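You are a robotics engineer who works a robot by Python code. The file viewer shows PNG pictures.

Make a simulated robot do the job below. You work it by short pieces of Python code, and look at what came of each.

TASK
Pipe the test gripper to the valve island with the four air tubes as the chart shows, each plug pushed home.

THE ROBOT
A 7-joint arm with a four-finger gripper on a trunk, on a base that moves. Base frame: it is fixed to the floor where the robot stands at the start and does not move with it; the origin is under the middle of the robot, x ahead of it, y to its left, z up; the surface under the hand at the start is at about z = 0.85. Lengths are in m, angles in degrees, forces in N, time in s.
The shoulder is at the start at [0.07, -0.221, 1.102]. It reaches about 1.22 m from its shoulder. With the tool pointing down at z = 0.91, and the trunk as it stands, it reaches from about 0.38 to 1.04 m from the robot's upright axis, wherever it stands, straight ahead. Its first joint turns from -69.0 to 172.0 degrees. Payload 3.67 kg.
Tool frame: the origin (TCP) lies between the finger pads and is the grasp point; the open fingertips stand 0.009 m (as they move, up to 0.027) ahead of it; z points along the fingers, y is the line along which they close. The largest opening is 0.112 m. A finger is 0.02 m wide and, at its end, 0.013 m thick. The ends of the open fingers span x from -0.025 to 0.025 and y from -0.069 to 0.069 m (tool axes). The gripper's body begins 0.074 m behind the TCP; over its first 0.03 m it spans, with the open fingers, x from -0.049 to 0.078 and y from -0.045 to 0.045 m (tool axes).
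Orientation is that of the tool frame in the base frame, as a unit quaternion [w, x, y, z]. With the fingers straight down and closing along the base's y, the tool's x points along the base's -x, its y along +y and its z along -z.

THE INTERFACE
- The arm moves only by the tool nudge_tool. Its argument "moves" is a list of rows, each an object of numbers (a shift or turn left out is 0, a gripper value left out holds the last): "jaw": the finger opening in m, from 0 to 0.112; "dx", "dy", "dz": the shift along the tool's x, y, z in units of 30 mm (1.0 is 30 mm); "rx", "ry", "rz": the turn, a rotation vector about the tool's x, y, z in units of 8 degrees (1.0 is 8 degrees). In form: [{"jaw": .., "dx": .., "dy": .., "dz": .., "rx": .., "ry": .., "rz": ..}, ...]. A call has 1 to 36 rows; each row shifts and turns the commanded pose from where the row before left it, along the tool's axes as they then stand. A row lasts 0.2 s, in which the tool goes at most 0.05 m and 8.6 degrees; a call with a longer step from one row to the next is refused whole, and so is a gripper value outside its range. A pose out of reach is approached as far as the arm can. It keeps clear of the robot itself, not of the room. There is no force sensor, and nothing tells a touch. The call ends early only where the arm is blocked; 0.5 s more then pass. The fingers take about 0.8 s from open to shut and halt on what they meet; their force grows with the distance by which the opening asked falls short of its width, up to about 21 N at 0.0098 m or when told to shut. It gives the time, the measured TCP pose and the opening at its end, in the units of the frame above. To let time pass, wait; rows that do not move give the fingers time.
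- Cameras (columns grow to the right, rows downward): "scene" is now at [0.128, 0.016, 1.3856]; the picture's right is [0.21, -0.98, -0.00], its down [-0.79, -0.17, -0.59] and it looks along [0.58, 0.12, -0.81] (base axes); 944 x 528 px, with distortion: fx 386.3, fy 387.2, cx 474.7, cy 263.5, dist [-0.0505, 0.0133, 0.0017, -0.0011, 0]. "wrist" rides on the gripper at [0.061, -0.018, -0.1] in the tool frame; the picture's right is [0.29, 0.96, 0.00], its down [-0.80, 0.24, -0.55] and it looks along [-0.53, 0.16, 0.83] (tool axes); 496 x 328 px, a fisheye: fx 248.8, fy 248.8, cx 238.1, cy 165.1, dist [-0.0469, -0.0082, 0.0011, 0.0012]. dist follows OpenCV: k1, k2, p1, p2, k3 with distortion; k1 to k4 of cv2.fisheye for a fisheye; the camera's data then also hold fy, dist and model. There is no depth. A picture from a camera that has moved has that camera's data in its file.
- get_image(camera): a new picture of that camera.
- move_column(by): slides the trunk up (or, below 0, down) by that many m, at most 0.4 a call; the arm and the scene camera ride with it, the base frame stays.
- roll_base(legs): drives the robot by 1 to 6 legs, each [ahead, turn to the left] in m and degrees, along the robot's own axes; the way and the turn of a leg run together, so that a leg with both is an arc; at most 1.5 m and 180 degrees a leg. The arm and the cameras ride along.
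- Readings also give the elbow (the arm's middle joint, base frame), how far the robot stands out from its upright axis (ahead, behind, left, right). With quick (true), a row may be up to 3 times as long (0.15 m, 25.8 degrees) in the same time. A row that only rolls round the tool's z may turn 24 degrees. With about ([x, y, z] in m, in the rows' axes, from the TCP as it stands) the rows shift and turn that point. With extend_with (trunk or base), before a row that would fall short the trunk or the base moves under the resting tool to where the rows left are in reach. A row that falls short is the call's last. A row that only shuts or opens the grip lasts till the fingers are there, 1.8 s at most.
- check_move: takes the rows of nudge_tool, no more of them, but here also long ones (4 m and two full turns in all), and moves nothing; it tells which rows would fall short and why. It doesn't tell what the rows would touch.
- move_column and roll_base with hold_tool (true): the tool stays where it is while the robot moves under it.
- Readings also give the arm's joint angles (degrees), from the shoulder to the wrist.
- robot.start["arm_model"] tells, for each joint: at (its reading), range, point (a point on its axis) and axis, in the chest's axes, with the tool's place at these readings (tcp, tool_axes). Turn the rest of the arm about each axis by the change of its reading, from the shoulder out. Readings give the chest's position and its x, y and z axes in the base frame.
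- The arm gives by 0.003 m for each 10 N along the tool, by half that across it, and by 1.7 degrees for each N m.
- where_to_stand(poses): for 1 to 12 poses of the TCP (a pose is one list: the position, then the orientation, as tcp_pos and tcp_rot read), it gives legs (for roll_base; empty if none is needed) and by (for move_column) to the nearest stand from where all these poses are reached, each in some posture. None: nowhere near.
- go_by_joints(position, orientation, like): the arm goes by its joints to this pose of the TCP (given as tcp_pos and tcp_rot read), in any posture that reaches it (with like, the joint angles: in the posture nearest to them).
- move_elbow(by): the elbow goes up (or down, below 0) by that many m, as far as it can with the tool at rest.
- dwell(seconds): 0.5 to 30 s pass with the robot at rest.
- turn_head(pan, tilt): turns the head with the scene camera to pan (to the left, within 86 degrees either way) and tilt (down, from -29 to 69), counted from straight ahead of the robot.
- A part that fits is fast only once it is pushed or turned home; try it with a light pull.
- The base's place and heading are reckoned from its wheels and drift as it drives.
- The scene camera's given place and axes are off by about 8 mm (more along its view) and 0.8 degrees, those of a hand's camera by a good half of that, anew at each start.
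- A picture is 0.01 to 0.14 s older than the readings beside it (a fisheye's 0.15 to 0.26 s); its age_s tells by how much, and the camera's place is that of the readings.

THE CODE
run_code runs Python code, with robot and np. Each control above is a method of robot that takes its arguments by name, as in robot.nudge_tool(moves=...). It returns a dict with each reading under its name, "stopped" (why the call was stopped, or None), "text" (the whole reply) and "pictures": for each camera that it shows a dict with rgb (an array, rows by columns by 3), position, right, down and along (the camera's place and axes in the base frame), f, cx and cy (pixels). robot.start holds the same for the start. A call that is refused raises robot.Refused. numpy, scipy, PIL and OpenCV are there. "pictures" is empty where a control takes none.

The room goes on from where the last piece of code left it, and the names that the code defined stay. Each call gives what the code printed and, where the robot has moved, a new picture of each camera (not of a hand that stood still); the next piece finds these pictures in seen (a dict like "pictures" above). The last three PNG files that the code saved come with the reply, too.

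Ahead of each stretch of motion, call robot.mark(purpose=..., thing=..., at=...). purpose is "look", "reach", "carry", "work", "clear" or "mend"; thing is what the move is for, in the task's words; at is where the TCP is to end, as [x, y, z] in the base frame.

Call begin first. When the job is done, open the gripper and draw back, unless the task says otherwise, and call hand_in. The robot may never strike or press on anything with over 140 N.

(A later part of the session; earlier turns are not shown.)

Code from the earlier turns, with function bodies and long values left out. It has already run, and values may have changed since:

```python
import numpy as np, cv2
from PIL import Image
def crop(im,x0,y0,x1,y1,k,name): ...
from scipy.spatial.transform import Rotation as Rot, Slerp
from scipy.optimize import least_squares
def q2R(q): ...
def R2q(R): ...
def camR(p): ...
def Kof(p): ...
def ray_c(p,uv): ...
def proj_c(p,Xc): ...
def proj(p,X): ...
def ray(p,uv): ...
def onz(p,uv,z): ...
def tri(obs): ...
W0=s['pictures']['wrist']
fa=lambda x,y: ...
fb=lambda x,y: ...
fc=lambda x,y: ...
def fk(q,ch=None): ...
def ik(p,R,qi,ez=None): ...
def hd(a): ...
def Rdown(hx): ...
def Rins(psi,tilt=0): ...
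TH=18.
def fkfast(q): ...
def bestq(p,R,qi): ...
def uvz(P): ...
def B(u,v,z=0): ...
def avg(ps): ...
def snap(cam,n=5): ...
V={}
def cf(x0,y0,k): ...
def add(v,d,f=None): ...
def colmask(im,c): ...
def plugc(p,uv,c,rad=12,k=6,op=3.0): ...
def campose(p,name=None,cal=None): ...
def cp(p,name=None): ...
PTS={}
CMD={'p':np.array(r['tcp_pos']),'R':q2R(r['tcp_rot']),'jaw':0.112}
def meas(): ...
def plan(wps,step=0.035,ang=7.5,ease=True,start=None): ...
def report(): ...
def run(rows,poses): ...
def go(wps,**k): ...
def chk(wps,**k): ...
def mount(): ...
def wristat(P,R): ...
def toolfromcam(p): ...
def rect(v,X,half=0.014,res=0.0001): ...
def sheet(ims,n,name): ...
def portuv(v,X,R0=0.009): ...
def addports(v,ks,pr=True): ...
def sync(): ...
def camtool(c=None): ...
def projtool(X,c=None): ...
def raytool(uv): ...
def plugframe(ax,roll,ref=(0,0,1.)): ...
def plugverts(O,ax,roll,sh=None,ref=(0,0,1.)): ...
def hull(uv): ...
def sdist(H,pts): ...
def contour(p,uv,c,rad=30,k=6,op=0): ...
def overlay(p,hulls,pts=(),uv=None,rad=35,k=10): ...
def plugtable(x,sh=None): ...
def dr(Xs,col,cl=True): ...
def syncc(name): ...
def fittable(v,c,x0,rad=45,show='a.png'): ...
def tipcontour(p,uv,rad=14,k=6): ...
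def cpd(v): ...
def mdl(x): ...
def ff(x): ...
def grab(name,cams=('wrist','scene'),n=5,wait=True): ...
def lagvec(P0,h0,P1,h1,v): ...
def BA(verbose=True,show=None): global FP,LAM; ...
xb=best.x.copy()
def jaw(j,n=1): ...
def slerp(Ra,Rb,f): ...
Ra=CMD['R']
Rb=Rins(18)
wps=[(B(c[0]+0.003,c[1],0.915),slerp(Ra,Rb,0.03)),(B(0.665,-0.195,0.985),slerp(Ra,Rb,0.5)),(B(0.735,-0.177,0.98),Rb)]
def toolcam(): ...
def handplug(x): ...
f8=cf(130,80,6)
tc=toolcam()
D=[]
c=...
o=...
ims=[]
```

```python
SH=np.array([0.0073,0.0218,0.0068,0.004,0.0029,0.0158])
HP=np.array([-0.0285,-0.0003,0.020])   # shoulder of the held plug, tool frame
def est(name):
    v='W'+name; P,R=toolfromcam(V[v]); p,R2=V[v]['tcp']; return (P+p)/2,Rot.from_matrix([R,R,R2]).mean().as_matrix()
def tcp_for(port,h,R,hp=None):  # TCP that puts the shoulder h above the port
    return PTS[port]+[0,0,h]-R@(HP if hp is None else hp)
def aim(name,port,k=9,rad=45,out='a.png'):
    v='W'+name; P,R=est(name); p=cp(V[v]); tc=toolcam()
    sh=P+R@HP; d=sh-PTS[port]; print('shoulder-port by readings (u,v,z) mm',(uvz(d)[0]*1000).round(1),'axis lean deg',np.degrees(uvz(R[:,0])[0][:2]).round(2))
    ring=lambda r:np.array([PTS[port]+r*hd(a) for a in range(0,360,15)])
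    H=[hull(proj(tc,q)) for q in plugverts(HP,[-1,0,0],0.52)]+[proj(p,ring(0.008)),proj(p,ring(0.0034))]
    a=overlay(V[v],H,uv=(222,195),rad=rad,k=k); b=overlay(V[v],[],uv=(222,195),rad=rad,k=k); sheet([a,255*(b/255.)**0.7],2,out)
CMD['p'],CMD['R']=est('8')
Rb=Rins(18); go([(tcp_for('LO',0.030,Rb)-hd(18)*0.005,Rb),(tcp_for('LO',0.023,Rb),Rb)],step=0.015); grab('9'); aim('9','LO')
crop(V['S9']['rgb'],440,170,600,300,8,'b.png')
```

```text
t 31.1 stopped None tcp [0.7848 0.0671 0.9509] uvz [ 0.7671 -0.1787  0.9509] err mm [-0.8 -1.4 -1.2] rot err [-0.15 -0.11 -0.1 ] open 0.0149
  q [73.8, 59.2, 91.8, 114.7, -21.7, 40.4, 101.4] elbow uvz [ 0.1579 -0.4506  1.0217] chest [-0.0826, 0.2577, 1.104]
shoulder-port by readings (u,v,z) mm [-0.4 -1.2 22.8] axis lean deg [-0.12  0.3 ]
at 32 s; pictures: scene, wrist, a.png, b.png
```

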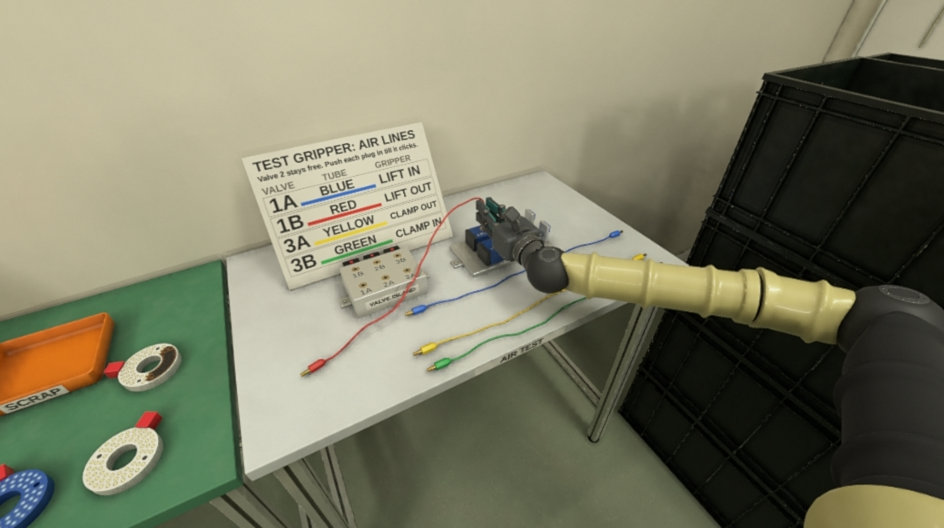

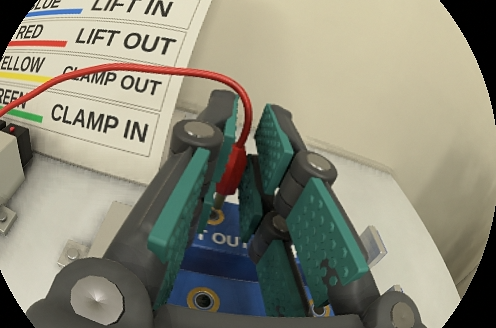

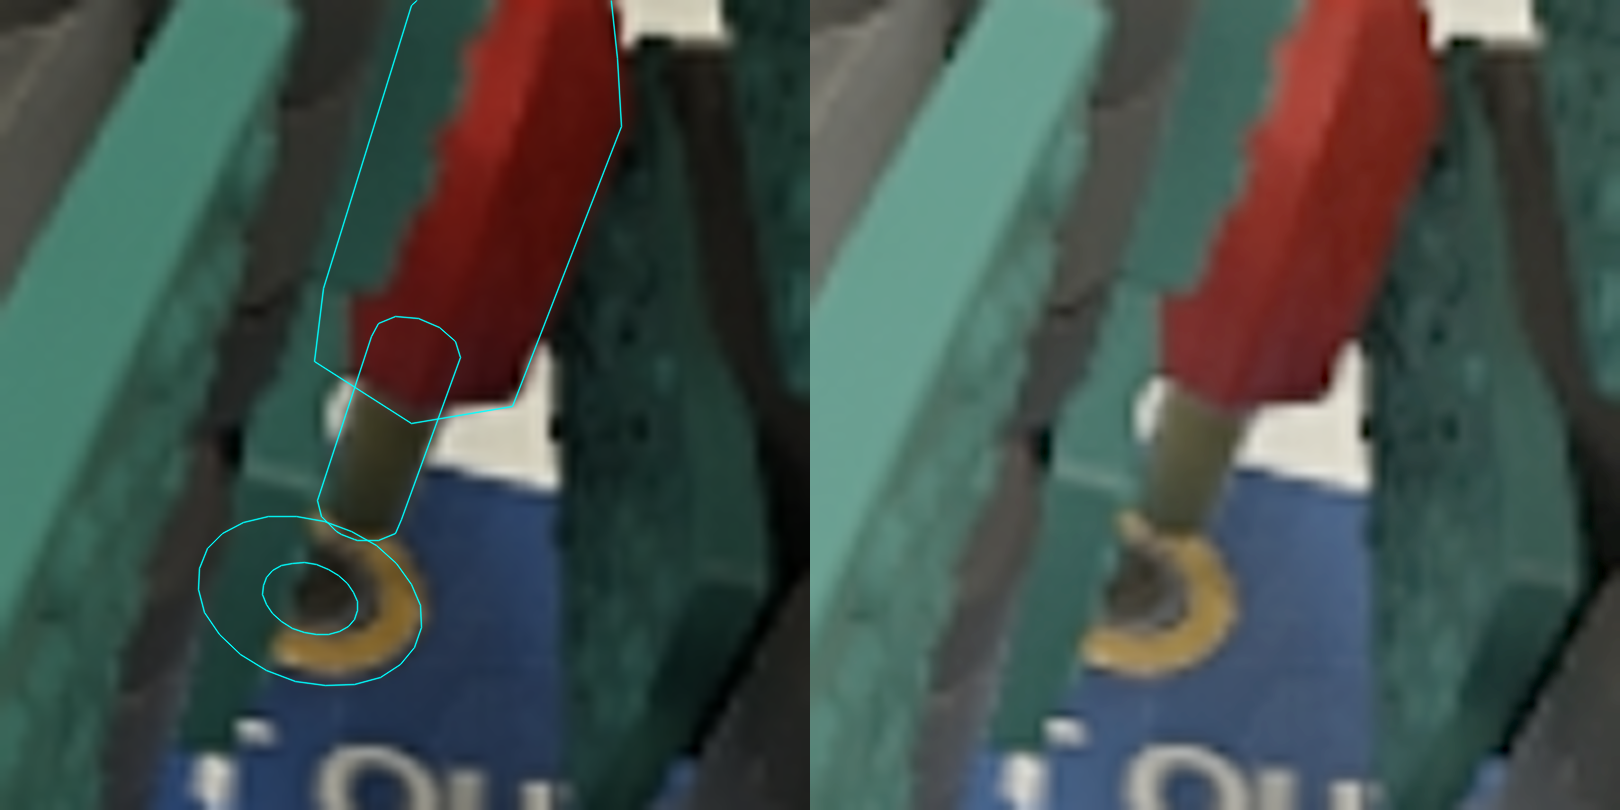

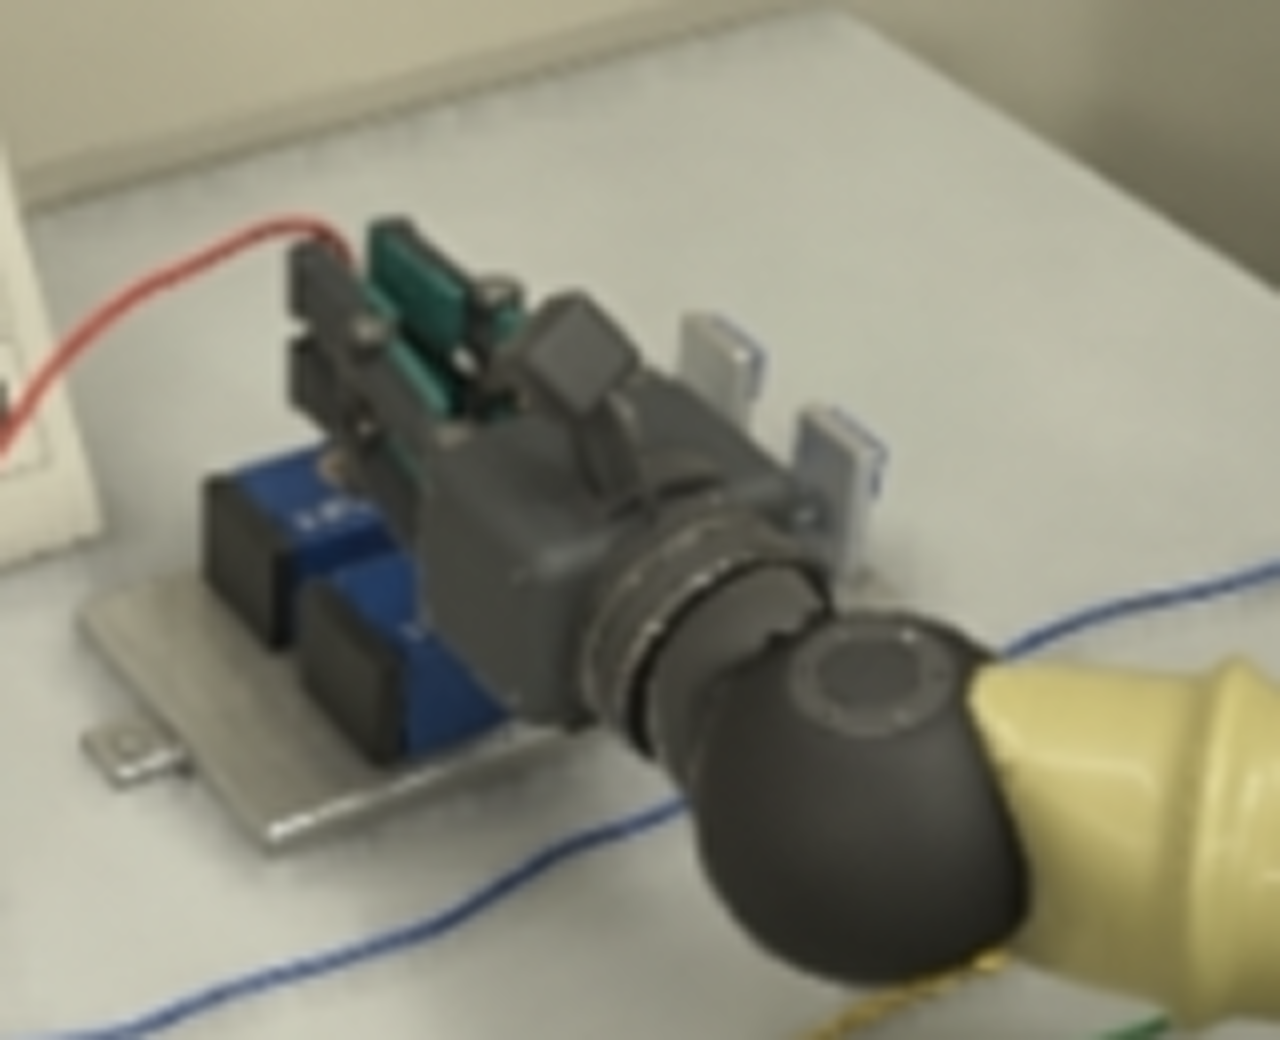

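```python
from scipy.ndimage import map_coordinates
def ringfit(v,X,angs,Rr=None):
    p=cp(V[v],v); im=V[v]['f32']; m=cv2.GaussianBlur(im[...,0]-im[...,2],(0,0),0.4); X=np.array(X,float).copy()
    for it in range(3):
        E=[]
        for a in angs:
            rr=np.arange(0.006,0.0112,0.0001); d=hd(TH+a); uv=proj(p,X+rr[:,None]*d); g=map_coordinates(m,[uv[:,1],uv[:,0]],order=3)
            i0=np.argmax(g[:18]); hi=g[i0]; lo=np.median(g[-8:])
            if hi-lo<20 or hi<25: continue
            j=i0+np.argmax(g[i0:]<(hi+lo)/2); E.append(X+rr[j]*d)
        E=np.array(E)
        o=least_squares(lambda x:np.r_[(np.linalg.norm(E[:,:2]-x[:2],axis=1)-(Rr or x[2]))*1000,(x[2]-.008)*1],np.r_[X[:2],.008],loss='cauchy',f_scale=.25); X[:2]=o.x[:2]
    return X,o.x[2],len(E),np.median(np.abs(o.fun))
for v in('W8','W9'):
    X,rr,n,e=ringfit(v,PTS['CO'],range(0,360,10)); print(v,'CO',(uvz(X-PTS['CO'])*1000).round(2),rr,n,e,'hole',(uvz(portuv(v,PTS['CO'])[1]-PTS['CO'])*1000).round(2))
RR=rr
X,rr,n,e=ringfit('W9',PTS['LO'],range(165,315,8),RR); print('LO',(uvz(X-PTS['LO'])*1000).round(2),n,e)
f9=cf(222-45,195-45,9)
for z in (.019,.020,.021):
    t,d=raytool([f9(370,502),f9(397,410)]); print(z,t+d*((z-t[2])/d[:,2:3]))
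P,R=toolfromcam(V['W9']); print('cam-only shoulder - ring',(uvz(P+R@HP-X)*1000).round(2))
```

```text
W8 CO [[0.09 0.28 0.  ]] 0.00804457231478458 36 0.05237493689164499 hole [[0.08 0.26 0.  ]]
W9 CO [[1.75 0.   0.  ]] 0.007916176621266065 30 0.02828092750609655 hole [[ 1.66 -0.14  0.  ]]
LO [[ 1.25 -0.22  0.  ]] 19 0.1340100762533803
0.019 [[-0.0415  0.      0.019 ]
 [-0.0331 -0.0003  0.019 ]]
0.02 [[-0.0424  0.0002  0.02  ]
 [-0.034  -0.0001  0.02  ]]
0.021 [[-0.0433  0.0004  0.021 ]
 [-0.0348  0.0001  0.021 ]]
cam-only shoulder - ring [[-0.86 -0.98 23.7 ]]
at 32 s; pictures: none, as the robot has not moved
```

```python
HP[1]=0.0
def rel(du,dv,dz): return CMD['p']+B(du,dv,dz)
go([(rel(.0011,.0014,-.004),CMD['R']),(rel(.0011,.0014,-.015),CMD['R'])],step=0.005,ease=False); grab('10'); aim('10','LO')
X,rr,n,e=ringfit('W10',PTS['LO'],range(165,315,8),RR); P,R=toolfromcam(V['W10']); print('cam-only shoulder - ring',(uvz(P+R@HP-X)*1000).round(2),n,e)
```

```text
t 32.9 stopped None tcp [0.7862 0.0685 0.9393] uvz [ 0.7689 -0.1778  0.9393] err mm [-0.  -1.7  2.2] rot err [-0.35 -0.38  0.15] open 0.0149
  q [72.7, 58.7, 91.8, 114.1, -23.5, 40.6, 102.4] elbow uvz [ 0.16   -0.4521  1.0174] chest [-0.083, 0.2577, 1.1041]
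shoulder-port by readings (u,v,z) mm [ 1.1 -0.3 10.5] axis lean deg [-0.14  0.31]
cam-only shoulder - ring [[ 0.14  0.14 11.  ]] 19 0.10868038784464128
at 33 s; pictures: scene, wrist, a.png
```

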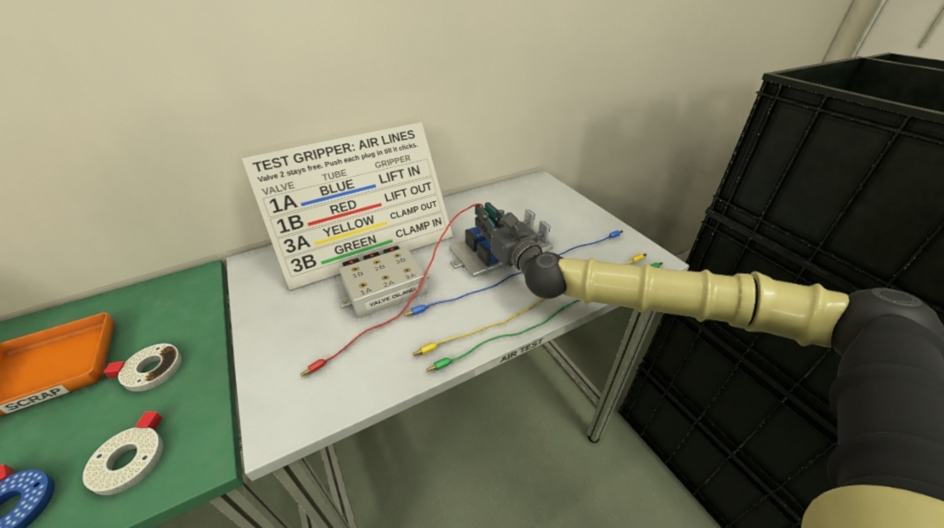

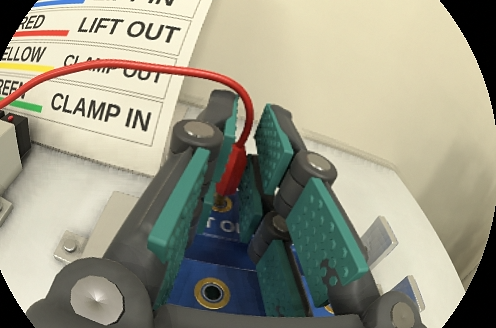

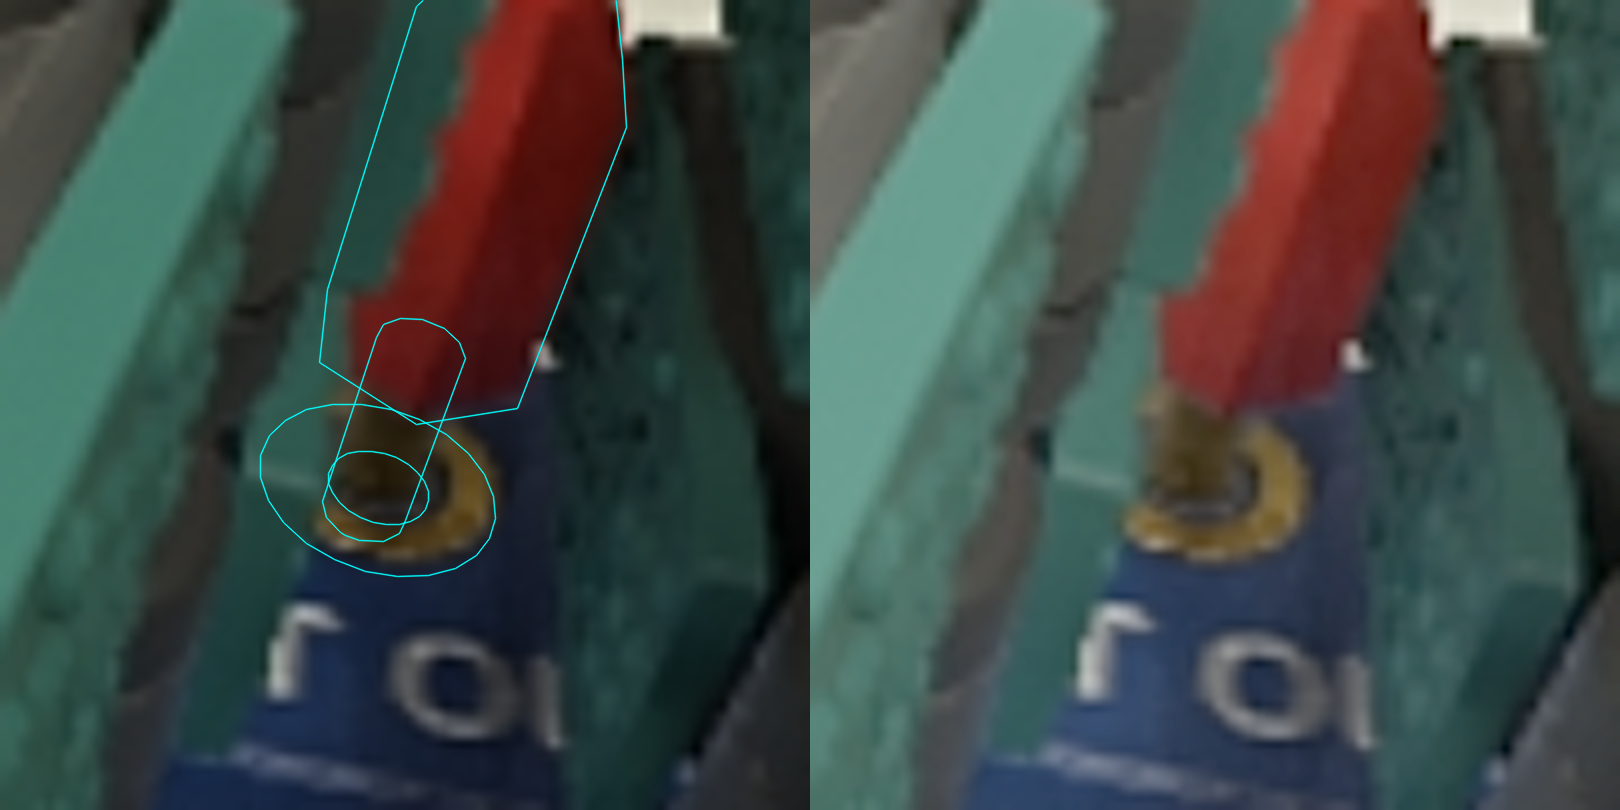

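```python
robot.mark(purpose='work',thing='red tube, press plug home in LIFT OUT',at=list(tcp_for('LO',0,Rb)))
go([(rel(0,0,-.015),CMD['R'])],step=0.004,ease=False); grab('11'); aim('11','LO')
X,rr,n,e=ringfit('W11',PTS['CO'],range(0,360,10),RR); print('CO',(uvz(X-PTS['CO'])*1000).round(2),n,e); report()
crop(V['S11']['rgb'],440,170,600,300,8,'b.png')
```

```text
t 34.4 stopped None tcp [0.7844 0.07   0.9268] uvz [ 0.7676 -0.1758  0.9268] err mm [-1.8 -0.2  4.7] rot err [-0.29 -0.78 -0.34] open 0.0149
  q [71.3, 58.4, 92.0, 113.6, -26.0, 40.9, 103.8] elbow uvz [ 0.1597 -0.4499  1.0061] chest [-0.0848, 0.2566, 1.1025]
shoulder-port by readings (u,v,z) mm [ 0.1  1.4 -1.7] axis lean deg [-0.72  0.43]
CO [[0.2  2.08 0.  ]] 36 0.08376379747789854
t 34.9 stopped None tcp [0.7845 0.07   0.9268] uvz [ 0.7677 -0.1758  0.9268] err mm [-1.7 -0.2  4.7] rot err [-0.27 -0.86 -0.35] open 0.0149
  q [71.3, 58.4, 92.0, 113.6, -26.0, 40.8, 103.8] elbow uvz [ 0.1597 -0.4499  1.0061] chest [-0.085, 0.2567, 1.1024]
at 35 s; pictures: scene, wrist, a.png, b.png
```

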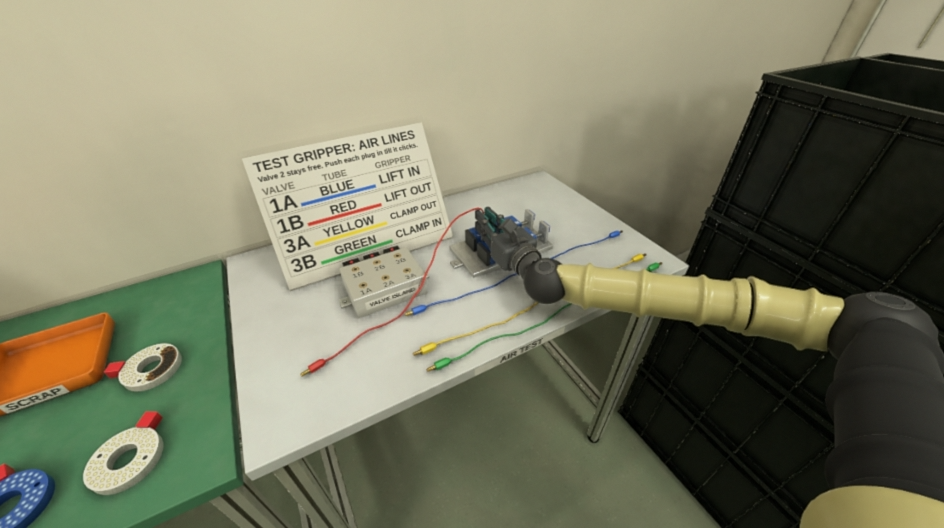

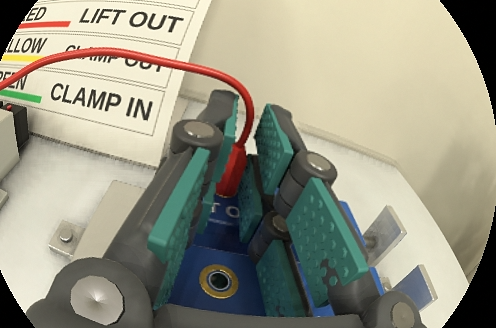

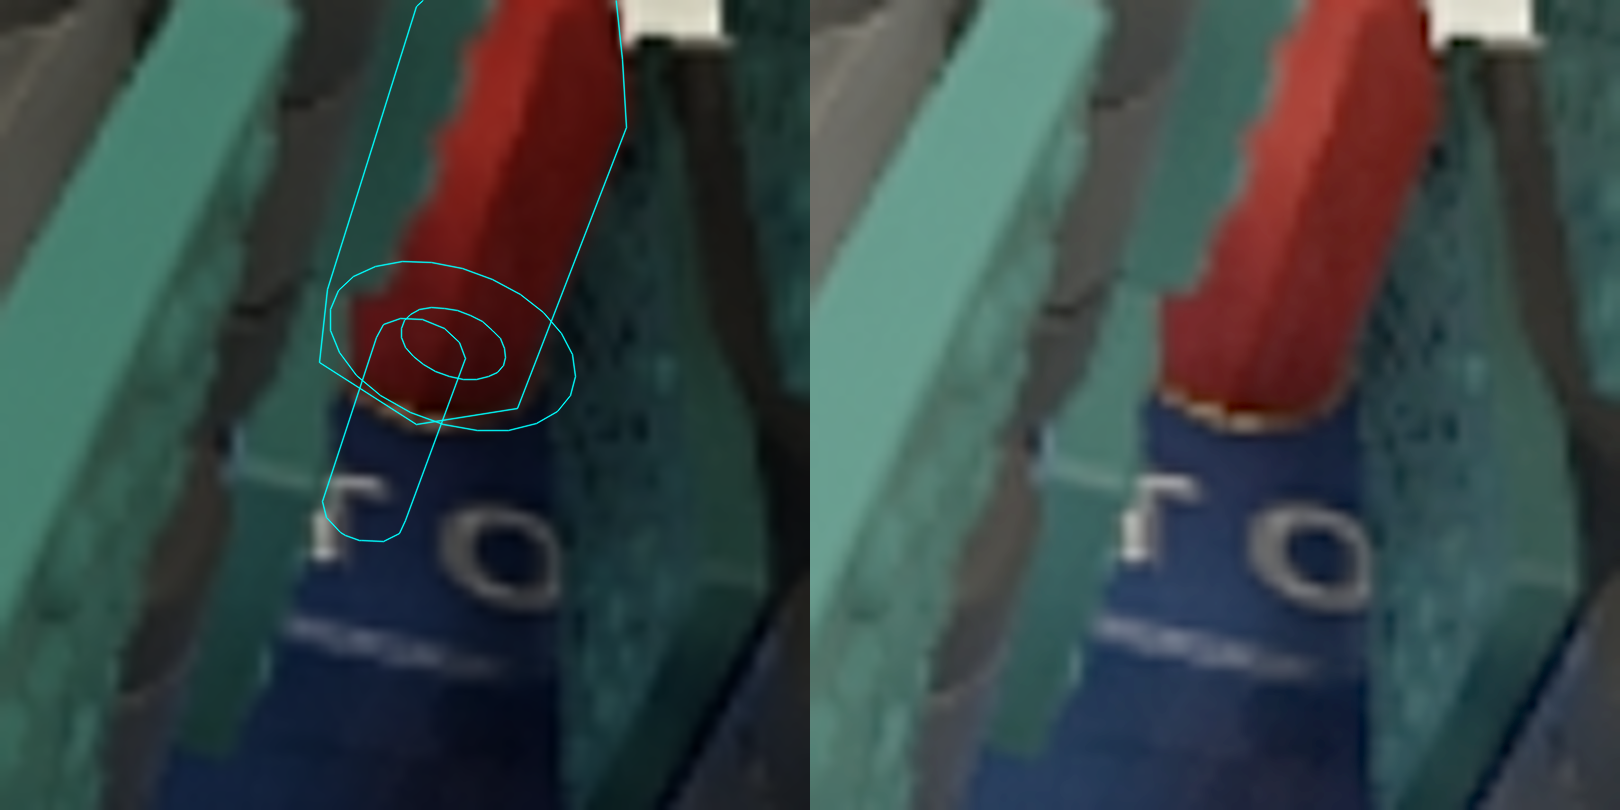

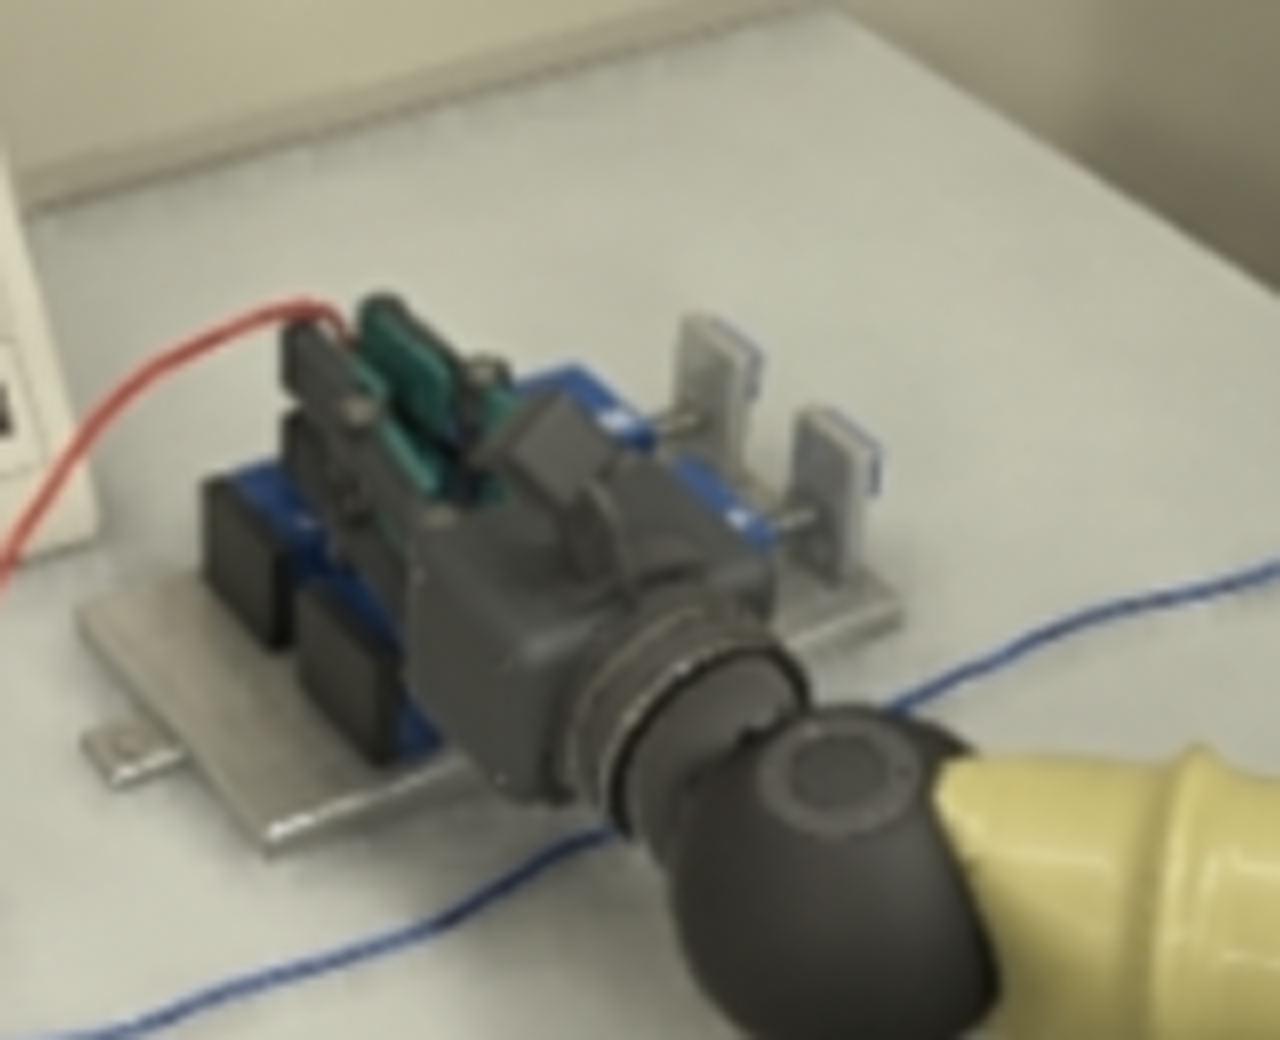

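```python
robot.mark(purpose='work',thing='red tube, light pull on the plug in LIFT OUT',at=list(tcp_for('LO',0.002,Rb)))
go([(rel(0,0,.0105),CMD['R'])],step=0.004,ease=False); grab('12'); aim('12','LO'); report()
```

```text
t 35.6 stopped None tcp [0.7853 0.0692 0.9275] uvz [ 0.7682 -0.1769  0.9275] err mm [-0.9 -1.  -5.1] rot err [-0.28  0.2  -0.18] open 0.0149
  q [72.2, 58.5, 91.4, 113.9, -24.0, 40.7, 102.8] elbow uvz [ 0.161  -0.4511  1.0169] chest [-0.0814, 0.2567, 1.1042]
shoulder-port by readings (u,v,z) mm [ 0.1  0.5 -1. ] axis lean deg [0.38 0.22]
t 36.1 stopped None tcp [0.7854 0.0692 0.9275] uvz [ 0.7683 -0.1769  0.9275] err mm [-0.8 -1.  -5.1] rot err [-0.28  0.2  -0.02] open 0.0149
  q [72.3, 58.5, 91.4, 113.9, -23.9, 40.6, 102.7] elbow uvz [ 0.161  -0.4511  1.0169] chest [-0.0813, 0.2567, 1.1045]
at 36 s; pictures: scene, wrist, a.png
```

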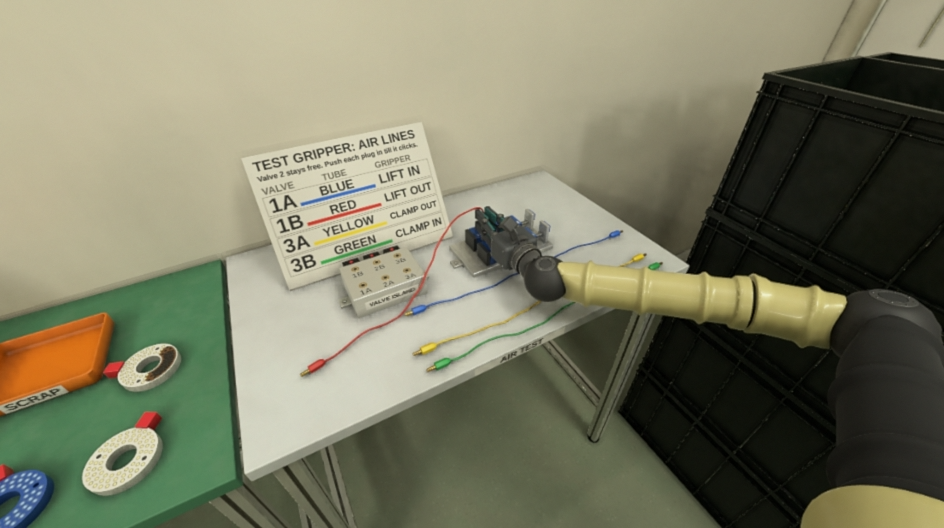

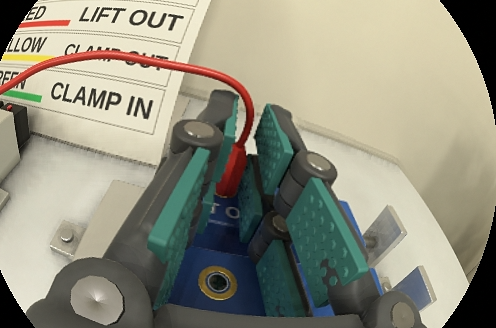

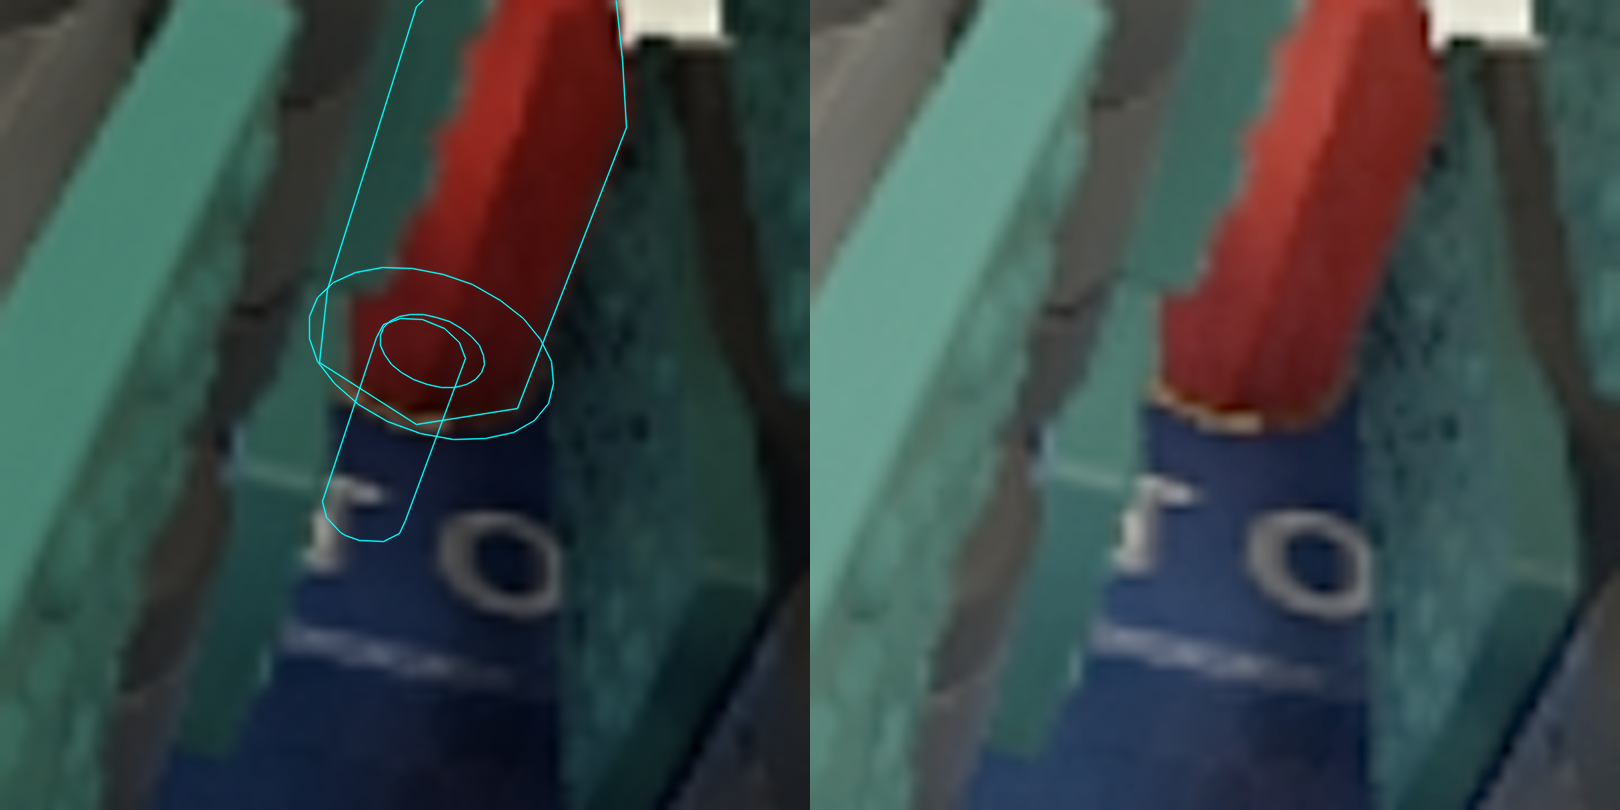

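```python
def release(port,back=0.055,up=0.012):
    R=CMD['R']; z=R[:,2].copy(); z[2]=0; z/=np.linalg.norm(z); P=CMD['p']+[0,0,-0.003]
    robot.mark(purpose='clear',thing='plug in '+port,at=list(P-z*back+[0,0,up]))
    d=R.T@(P-CMD['p'])/0.03
    rows=[dict(dx=float(d[0]),dy=float(d[1]),dz=float(d[2]),jaw=0.030),{},{}]; poses=[(P,R,0.030)]*3
    r2,p2=plan([(P-z*0.025+[0,0,0.002],R),(P-z*back+[0,0,up],R)],step=0.02,start=dict(p=P,R=R,jaw=0.030))
    return run(rows+r2,poses+p2)
release('LIFT OUT'); grab('13')
crop(V['W13']['rgb'],130,80,350,280,5,'a.png'); crop(V['S13']['rgb'],380,170,600,330,6,'b.png')
```

```text
t 38.0 stopped None tcp [0.7342 0.0522 0.9427] uvz [ 0.7144 -0.1772  0.9427] err mm [ 0.3 -1.   1.1] rot err [ 0.04 -0.24 -0.1 ] open 0.0296
  q [72.0, 63.7, 91.2, 121.0, -24.5, 42.7, 103.0] elbow uvz [ 0.1206 -0.4618  1.0225] chest [-0.0819, 0.2571, 1.1045]
at 38 s; pictures: scene, wrist, a.png, b.png
```

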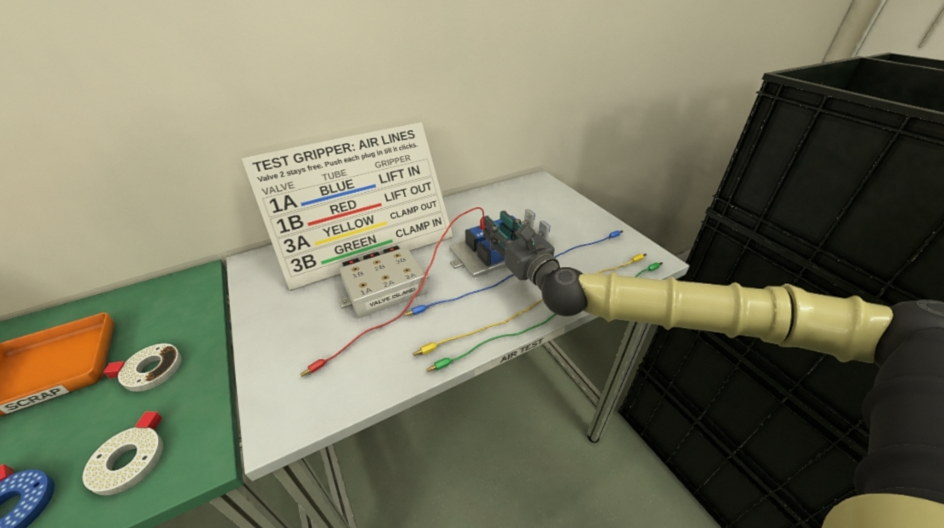

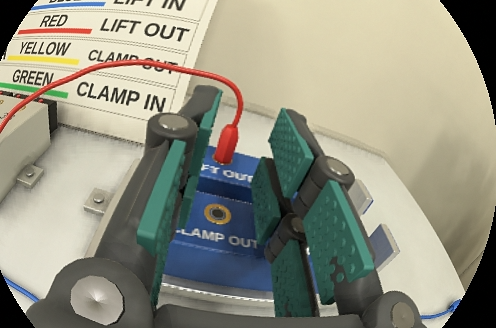

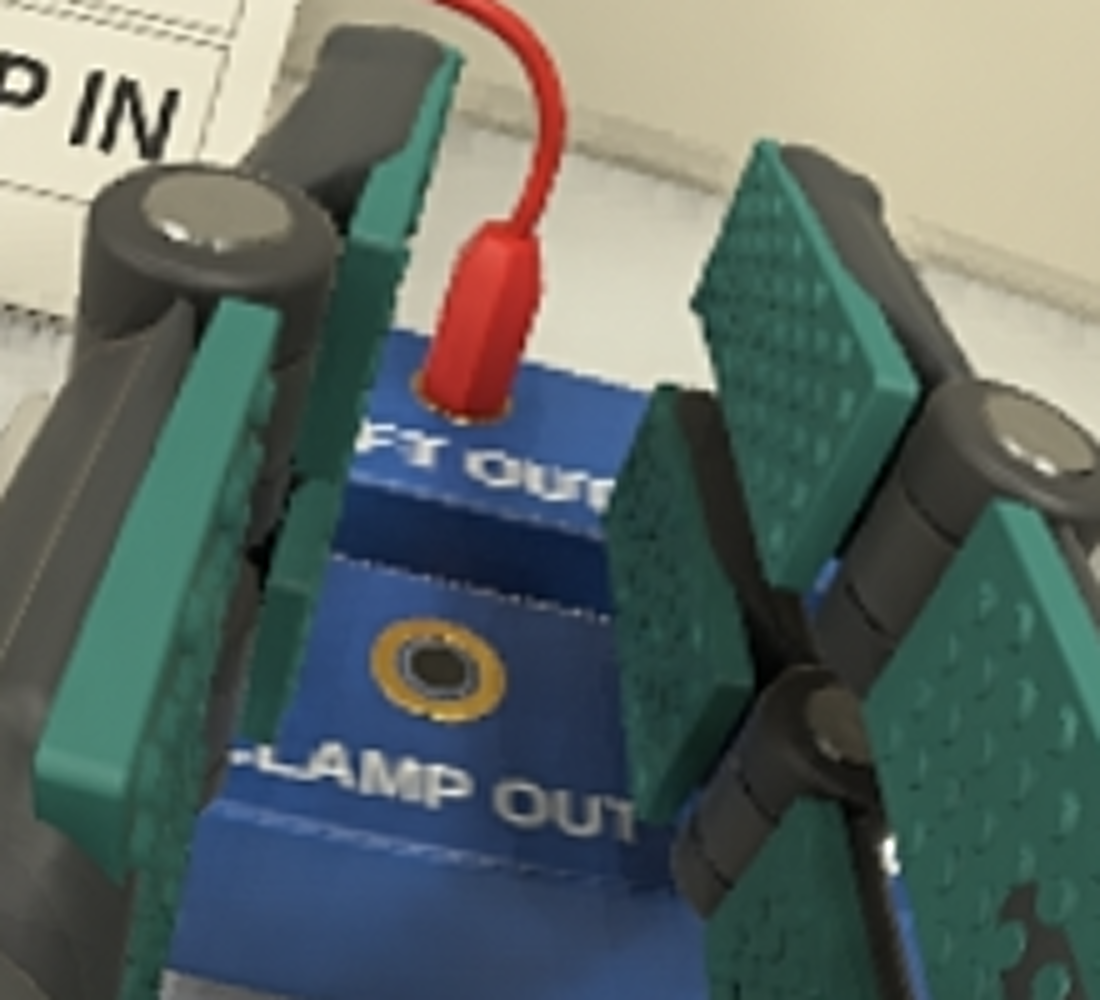

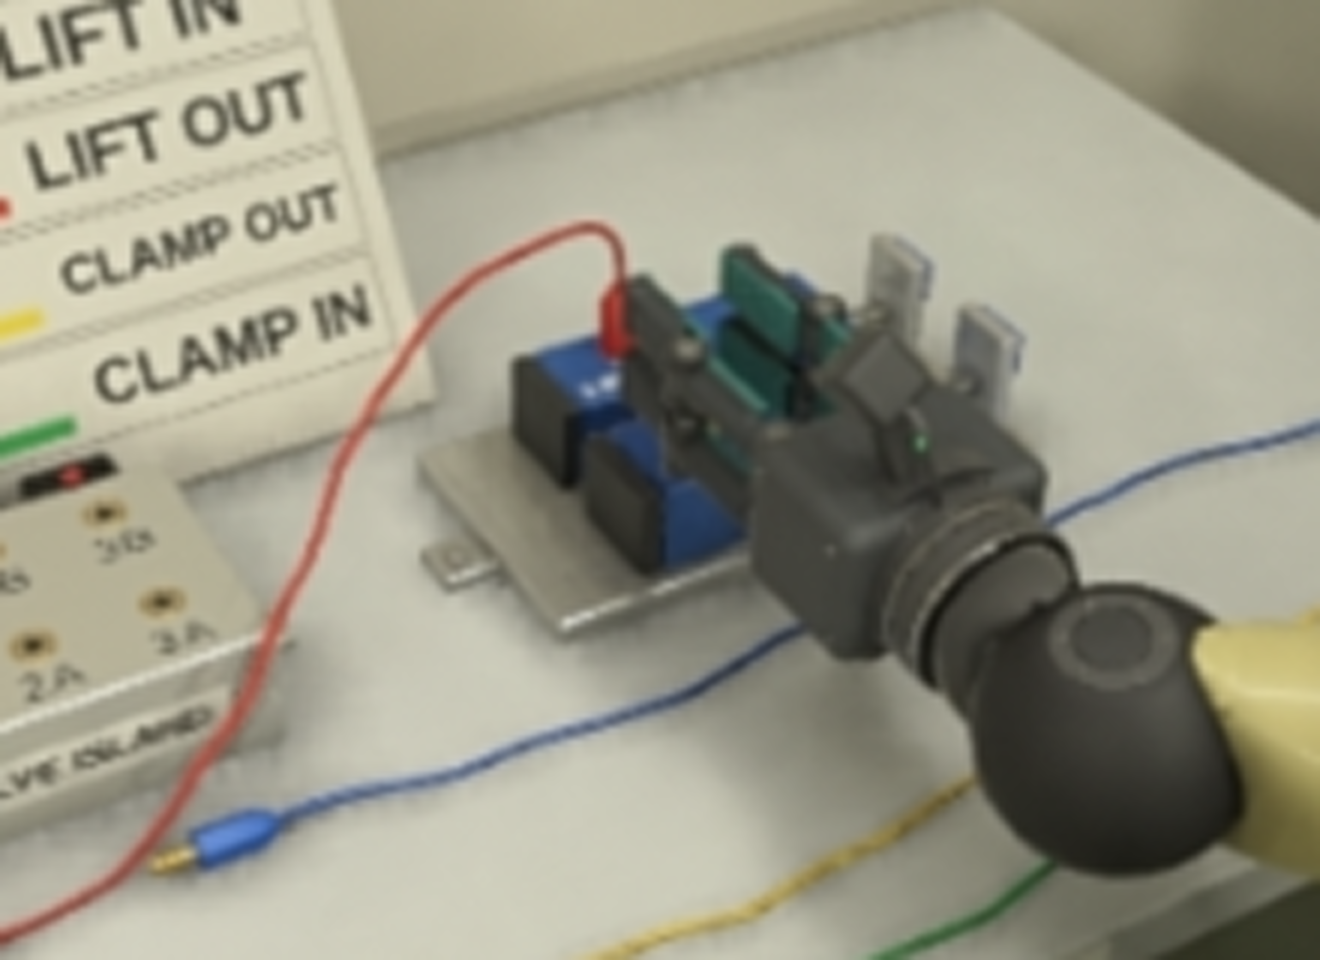

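```python
ZP=0.8566; OFF=0.030
def fitplug(v,c,x0,rad=45,show='a.png',z=None):
    z=ZP if z is None else z
    p=cp(V[v]); x=np.r_[np.array(x0,float)[:3],0.52]
    md=lambda x:plugverts(np.r_[x[:2],z],hd(np.degrees(x[2])),x[3])
    uv=proj(p,np.r_[x[:2],z]-0.012*hd(np.degrees(x[2])))[0]
    uvc=plugc(V[v],uv,c,rad=rad,op=9); x[:2]+=(onz(p,uvc,z)-onz(p,uv,z))[0,:2]
    cc=contour(p,uvc,c,rad=rad)
    for th in (8,3):
        H=hull(proj(p,md(x)[0])); c1=cc[np.abs(sdist(H,cc))<th]
        x=least_squares(lambda x:np.r_[sdist(hull(proj(p,md(x)[0])),c1),(x[3]-.52)*1.5],x,loss='cauchy',f_scale=0.6,x_scale=[.001,.001,.05,.2],diff_step=1e-4).x
    O=np.r_[x[:2],z]; ax=hd(np.degrees(x[2])); ut=proj(p,O+0.0115*ax)[0]; t=np.zeros((0,2))
    try:
        t=tipcontour(p,ut); u0=proj(p,O)[0]; dd=(ut-u0)/np.linalg.norm(ut-u0); t=t[(np.abs(sdist(hull(proj(p,md(x)[1])),t))<2.5)&((t-ut)@dd>-4)]
        x=least_squares(lambda x:np.r_[sdist(hull(proj(p,md(x)[0])),c1),sdist(hull(proj(p,md(x)[1])),t),(x[3]-.52)*1.5],x,loss='cauchy',f_scale=0.6,x_scale=[.001,.001,.05,.2],diff_step=1e-4).x
    except Exception as e: print('no tip',e)
    if show: Image.fromarray(overlay(p,[hull(proj(p,q)) for q in md(x)],np.vstack([c1,t])[::2],uv=uvc,rad=rad+5,k=8)).save(show)
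    print('shoulder',x[:2],'uv',uvz(np.r_[x[:2],0])[0][:2],'heading',np.degrees(x[2]).round(1),'roll',np.degrees(x[3]).round(0))
    return x
x0=np.r_[(PTS['bR']+0.014*hd(-72))[:2],np.radians(-72)]; hx=108; G=np.r_[x0[:2],0]+OFF*hd(hx); g=uvz(G)[0]
CMD['p'],CMD['R']=est('13'); Ra=CMD['R']; Rb=Rdown(hx)
wps=[(B(0.675,-0.25,0.975),slerp(Ra,Rb,0.25)),(B(g[0],-0.42,0.96),slerp(Ra,Rb,0.8)),(G+[0,0,0.925],slerp(Ra,Rb,0.98)),(G+[0,0,0.897],Rb)]
chk(wps)
robot.mark(purpose='reach',thing='blue tube, right plug',at=list(G+[0,0,0.876]))
go(wps); grab('14'); x=fitplug('W14','b',x0)
```

```text
18 rows every row is in reach
t 43.3 stopped None tcp [ 0.7707 -0.2418  0.8983] uvz [ 0.6583 -0.4681  0.8983] err mm [-1.9  1.7  1.3] rot err [-0.14  0.39 -0.02] open 0.0296
  q [128.2, 10.8, -20.9, 77.1, 12.1, -51.9, 44.6] elbow uvz [ 0.3746 -0.1859  1.3884] chest [-0.0824, 0.2562, 1.1016]
shoulder [ 0.7817 -0.2706] uv [ 0.6598 -0.499 ] heading -71.9 roll 30.0
at 44 s; pictures: scene, wrist, a.png
```

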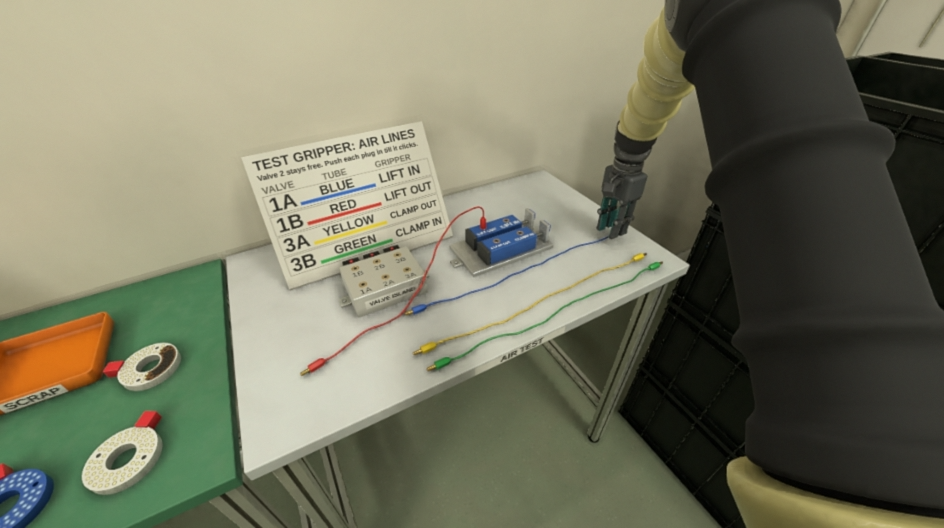

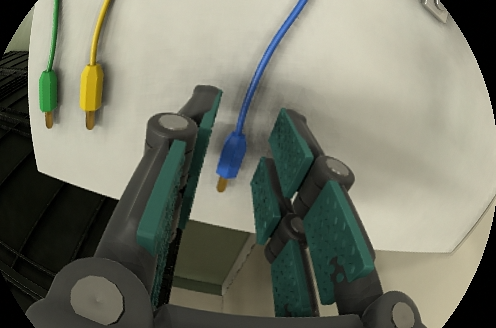

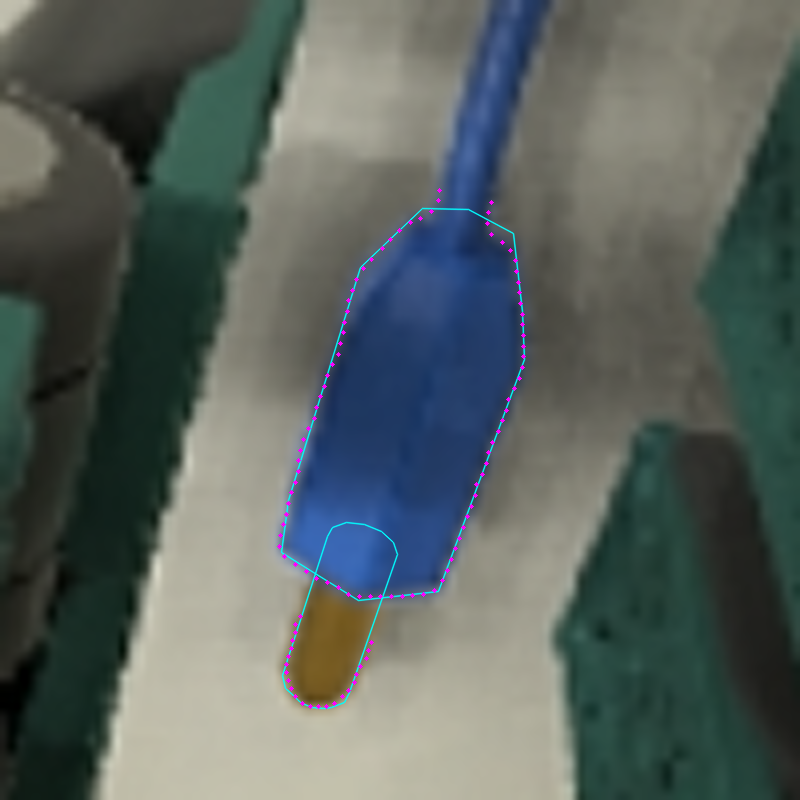

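```python
def pick(name,x,nm2,zc=0.8742):
    CMD['p'],CMD['R']=est(name); hx=np.degrees(x[2])+180; G=np.r_[x[:2],0]+OFF*hd(hx); Rb=Rdown(hx); print('shift mm',((G-CMD['p'])[:2]*1000).round(1))
    rows,poses=plan([(G+[0,0,0.886],Rb),(G+[0,0,zc],Rb)],step=0.009)
    run(rows,poses); jaw(0.0); grab(nm2)
    P,R=est(nm2); hp=R.T@(np.r_[x[:2],ZP]-P); print('expected shoulder in tool',hp); return hp
def handfit(name,c,z,out='a.png'):
    # held plug: shoulder x,y from the outline, depth z given
    v='W'+name; tc=toolcam(); p=dict(tc); p['f32']=V[v]['f32']; p['rgb']=V[v]['rgb']
    md=lambda x:plugverts(np.array([x[0],x[1],z]),[-1,x[2],0],x[3]); x=np.array([-0.0295,0,0,0.52])
    cc=contour(p,proj(tc,[-0.018,0.001,z-0.004])[0],c,rad=40)
    ax=proj(tc,[[0,0,z],[-0.04,0,z]]); n=np.array([ax[1,1]-ax[0,1],ax[0,0]-ax[1,0]]); n/=np.linalg.norm(n); n*=np.sign(n[0])
    cc=cc[((cc-ax[0])@n>-3)]
    for th in (6,2.5):
        c1=cc[np.abs(sdist(hull(proj(tc,md(x)[0])),cc))<th]
        x=least_squares(lambda x:np.r_[sdist(hull(proj(tc,md(x)[0])),c1),(x[3]-.52)*3,x[2]*100],x,loss='cauchy',f_scale=0.6,x_scale=[.001,.001,.05,.2]).x
    a=overlay(V[v],[hull(proj(tc,q)) for q in md(x)],c1[::2],uv=(228,178),rad=45,k=8); b=overlay(V[v],[],uv=(228,178),rad=45,k=8); sheet([a,255*(b/255.)**0.65],2,out)
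    print('held',x); return np.array([x[0],x[1],z])
handfit('8','r',0.020,'b.png')
hp=pick('14',x,'15'); HP=handfit('15','b',hp[2])
```

```text
held [-0.0277 -0.0003 -0.0019  0.4377]
shift mm [ 1.3 -0.4]
t 44.7 stopped None tcp [ 0.7738 -0.2443  0.8773] uvz [ 0.6604 -0.4715  0.8773] err mm [ 1.4 -2.2  3.1] rot err [-0.29 -0.21  0.27] open 0.0296
  q [126.8, 11.4, -20.3, 77.0, 12.2, -50.0, 44.0] elbow uvz [ 0.3798 -0.1918  1.38  ] chest [-0.0839, 0.2561, 1.1017]
t 45.5 stopped None tcp [ 0.7731 -0.2441  0.8762] uvz [ 0.6598 -0.4711  0.8762] err mm [ 0.7 -2.   2. ] rot err [-0.16 -0.03  0.27] open 0.0148
  q [126.8, 11.5, -20.2, 76.9, 12.3, -50.2, 43.9] elbow uvz [ 0.3789 -0.1965  1.378 ] chest [-0.0838, 0.2563, 1.1015]
expected shoulder in tool [-0.0286  0.0005  0.0195]
held [-0.0284 -0.0006  0.0036  0.5088]
at 46 s; pictures: scene, wrist, b.png, a.png
```

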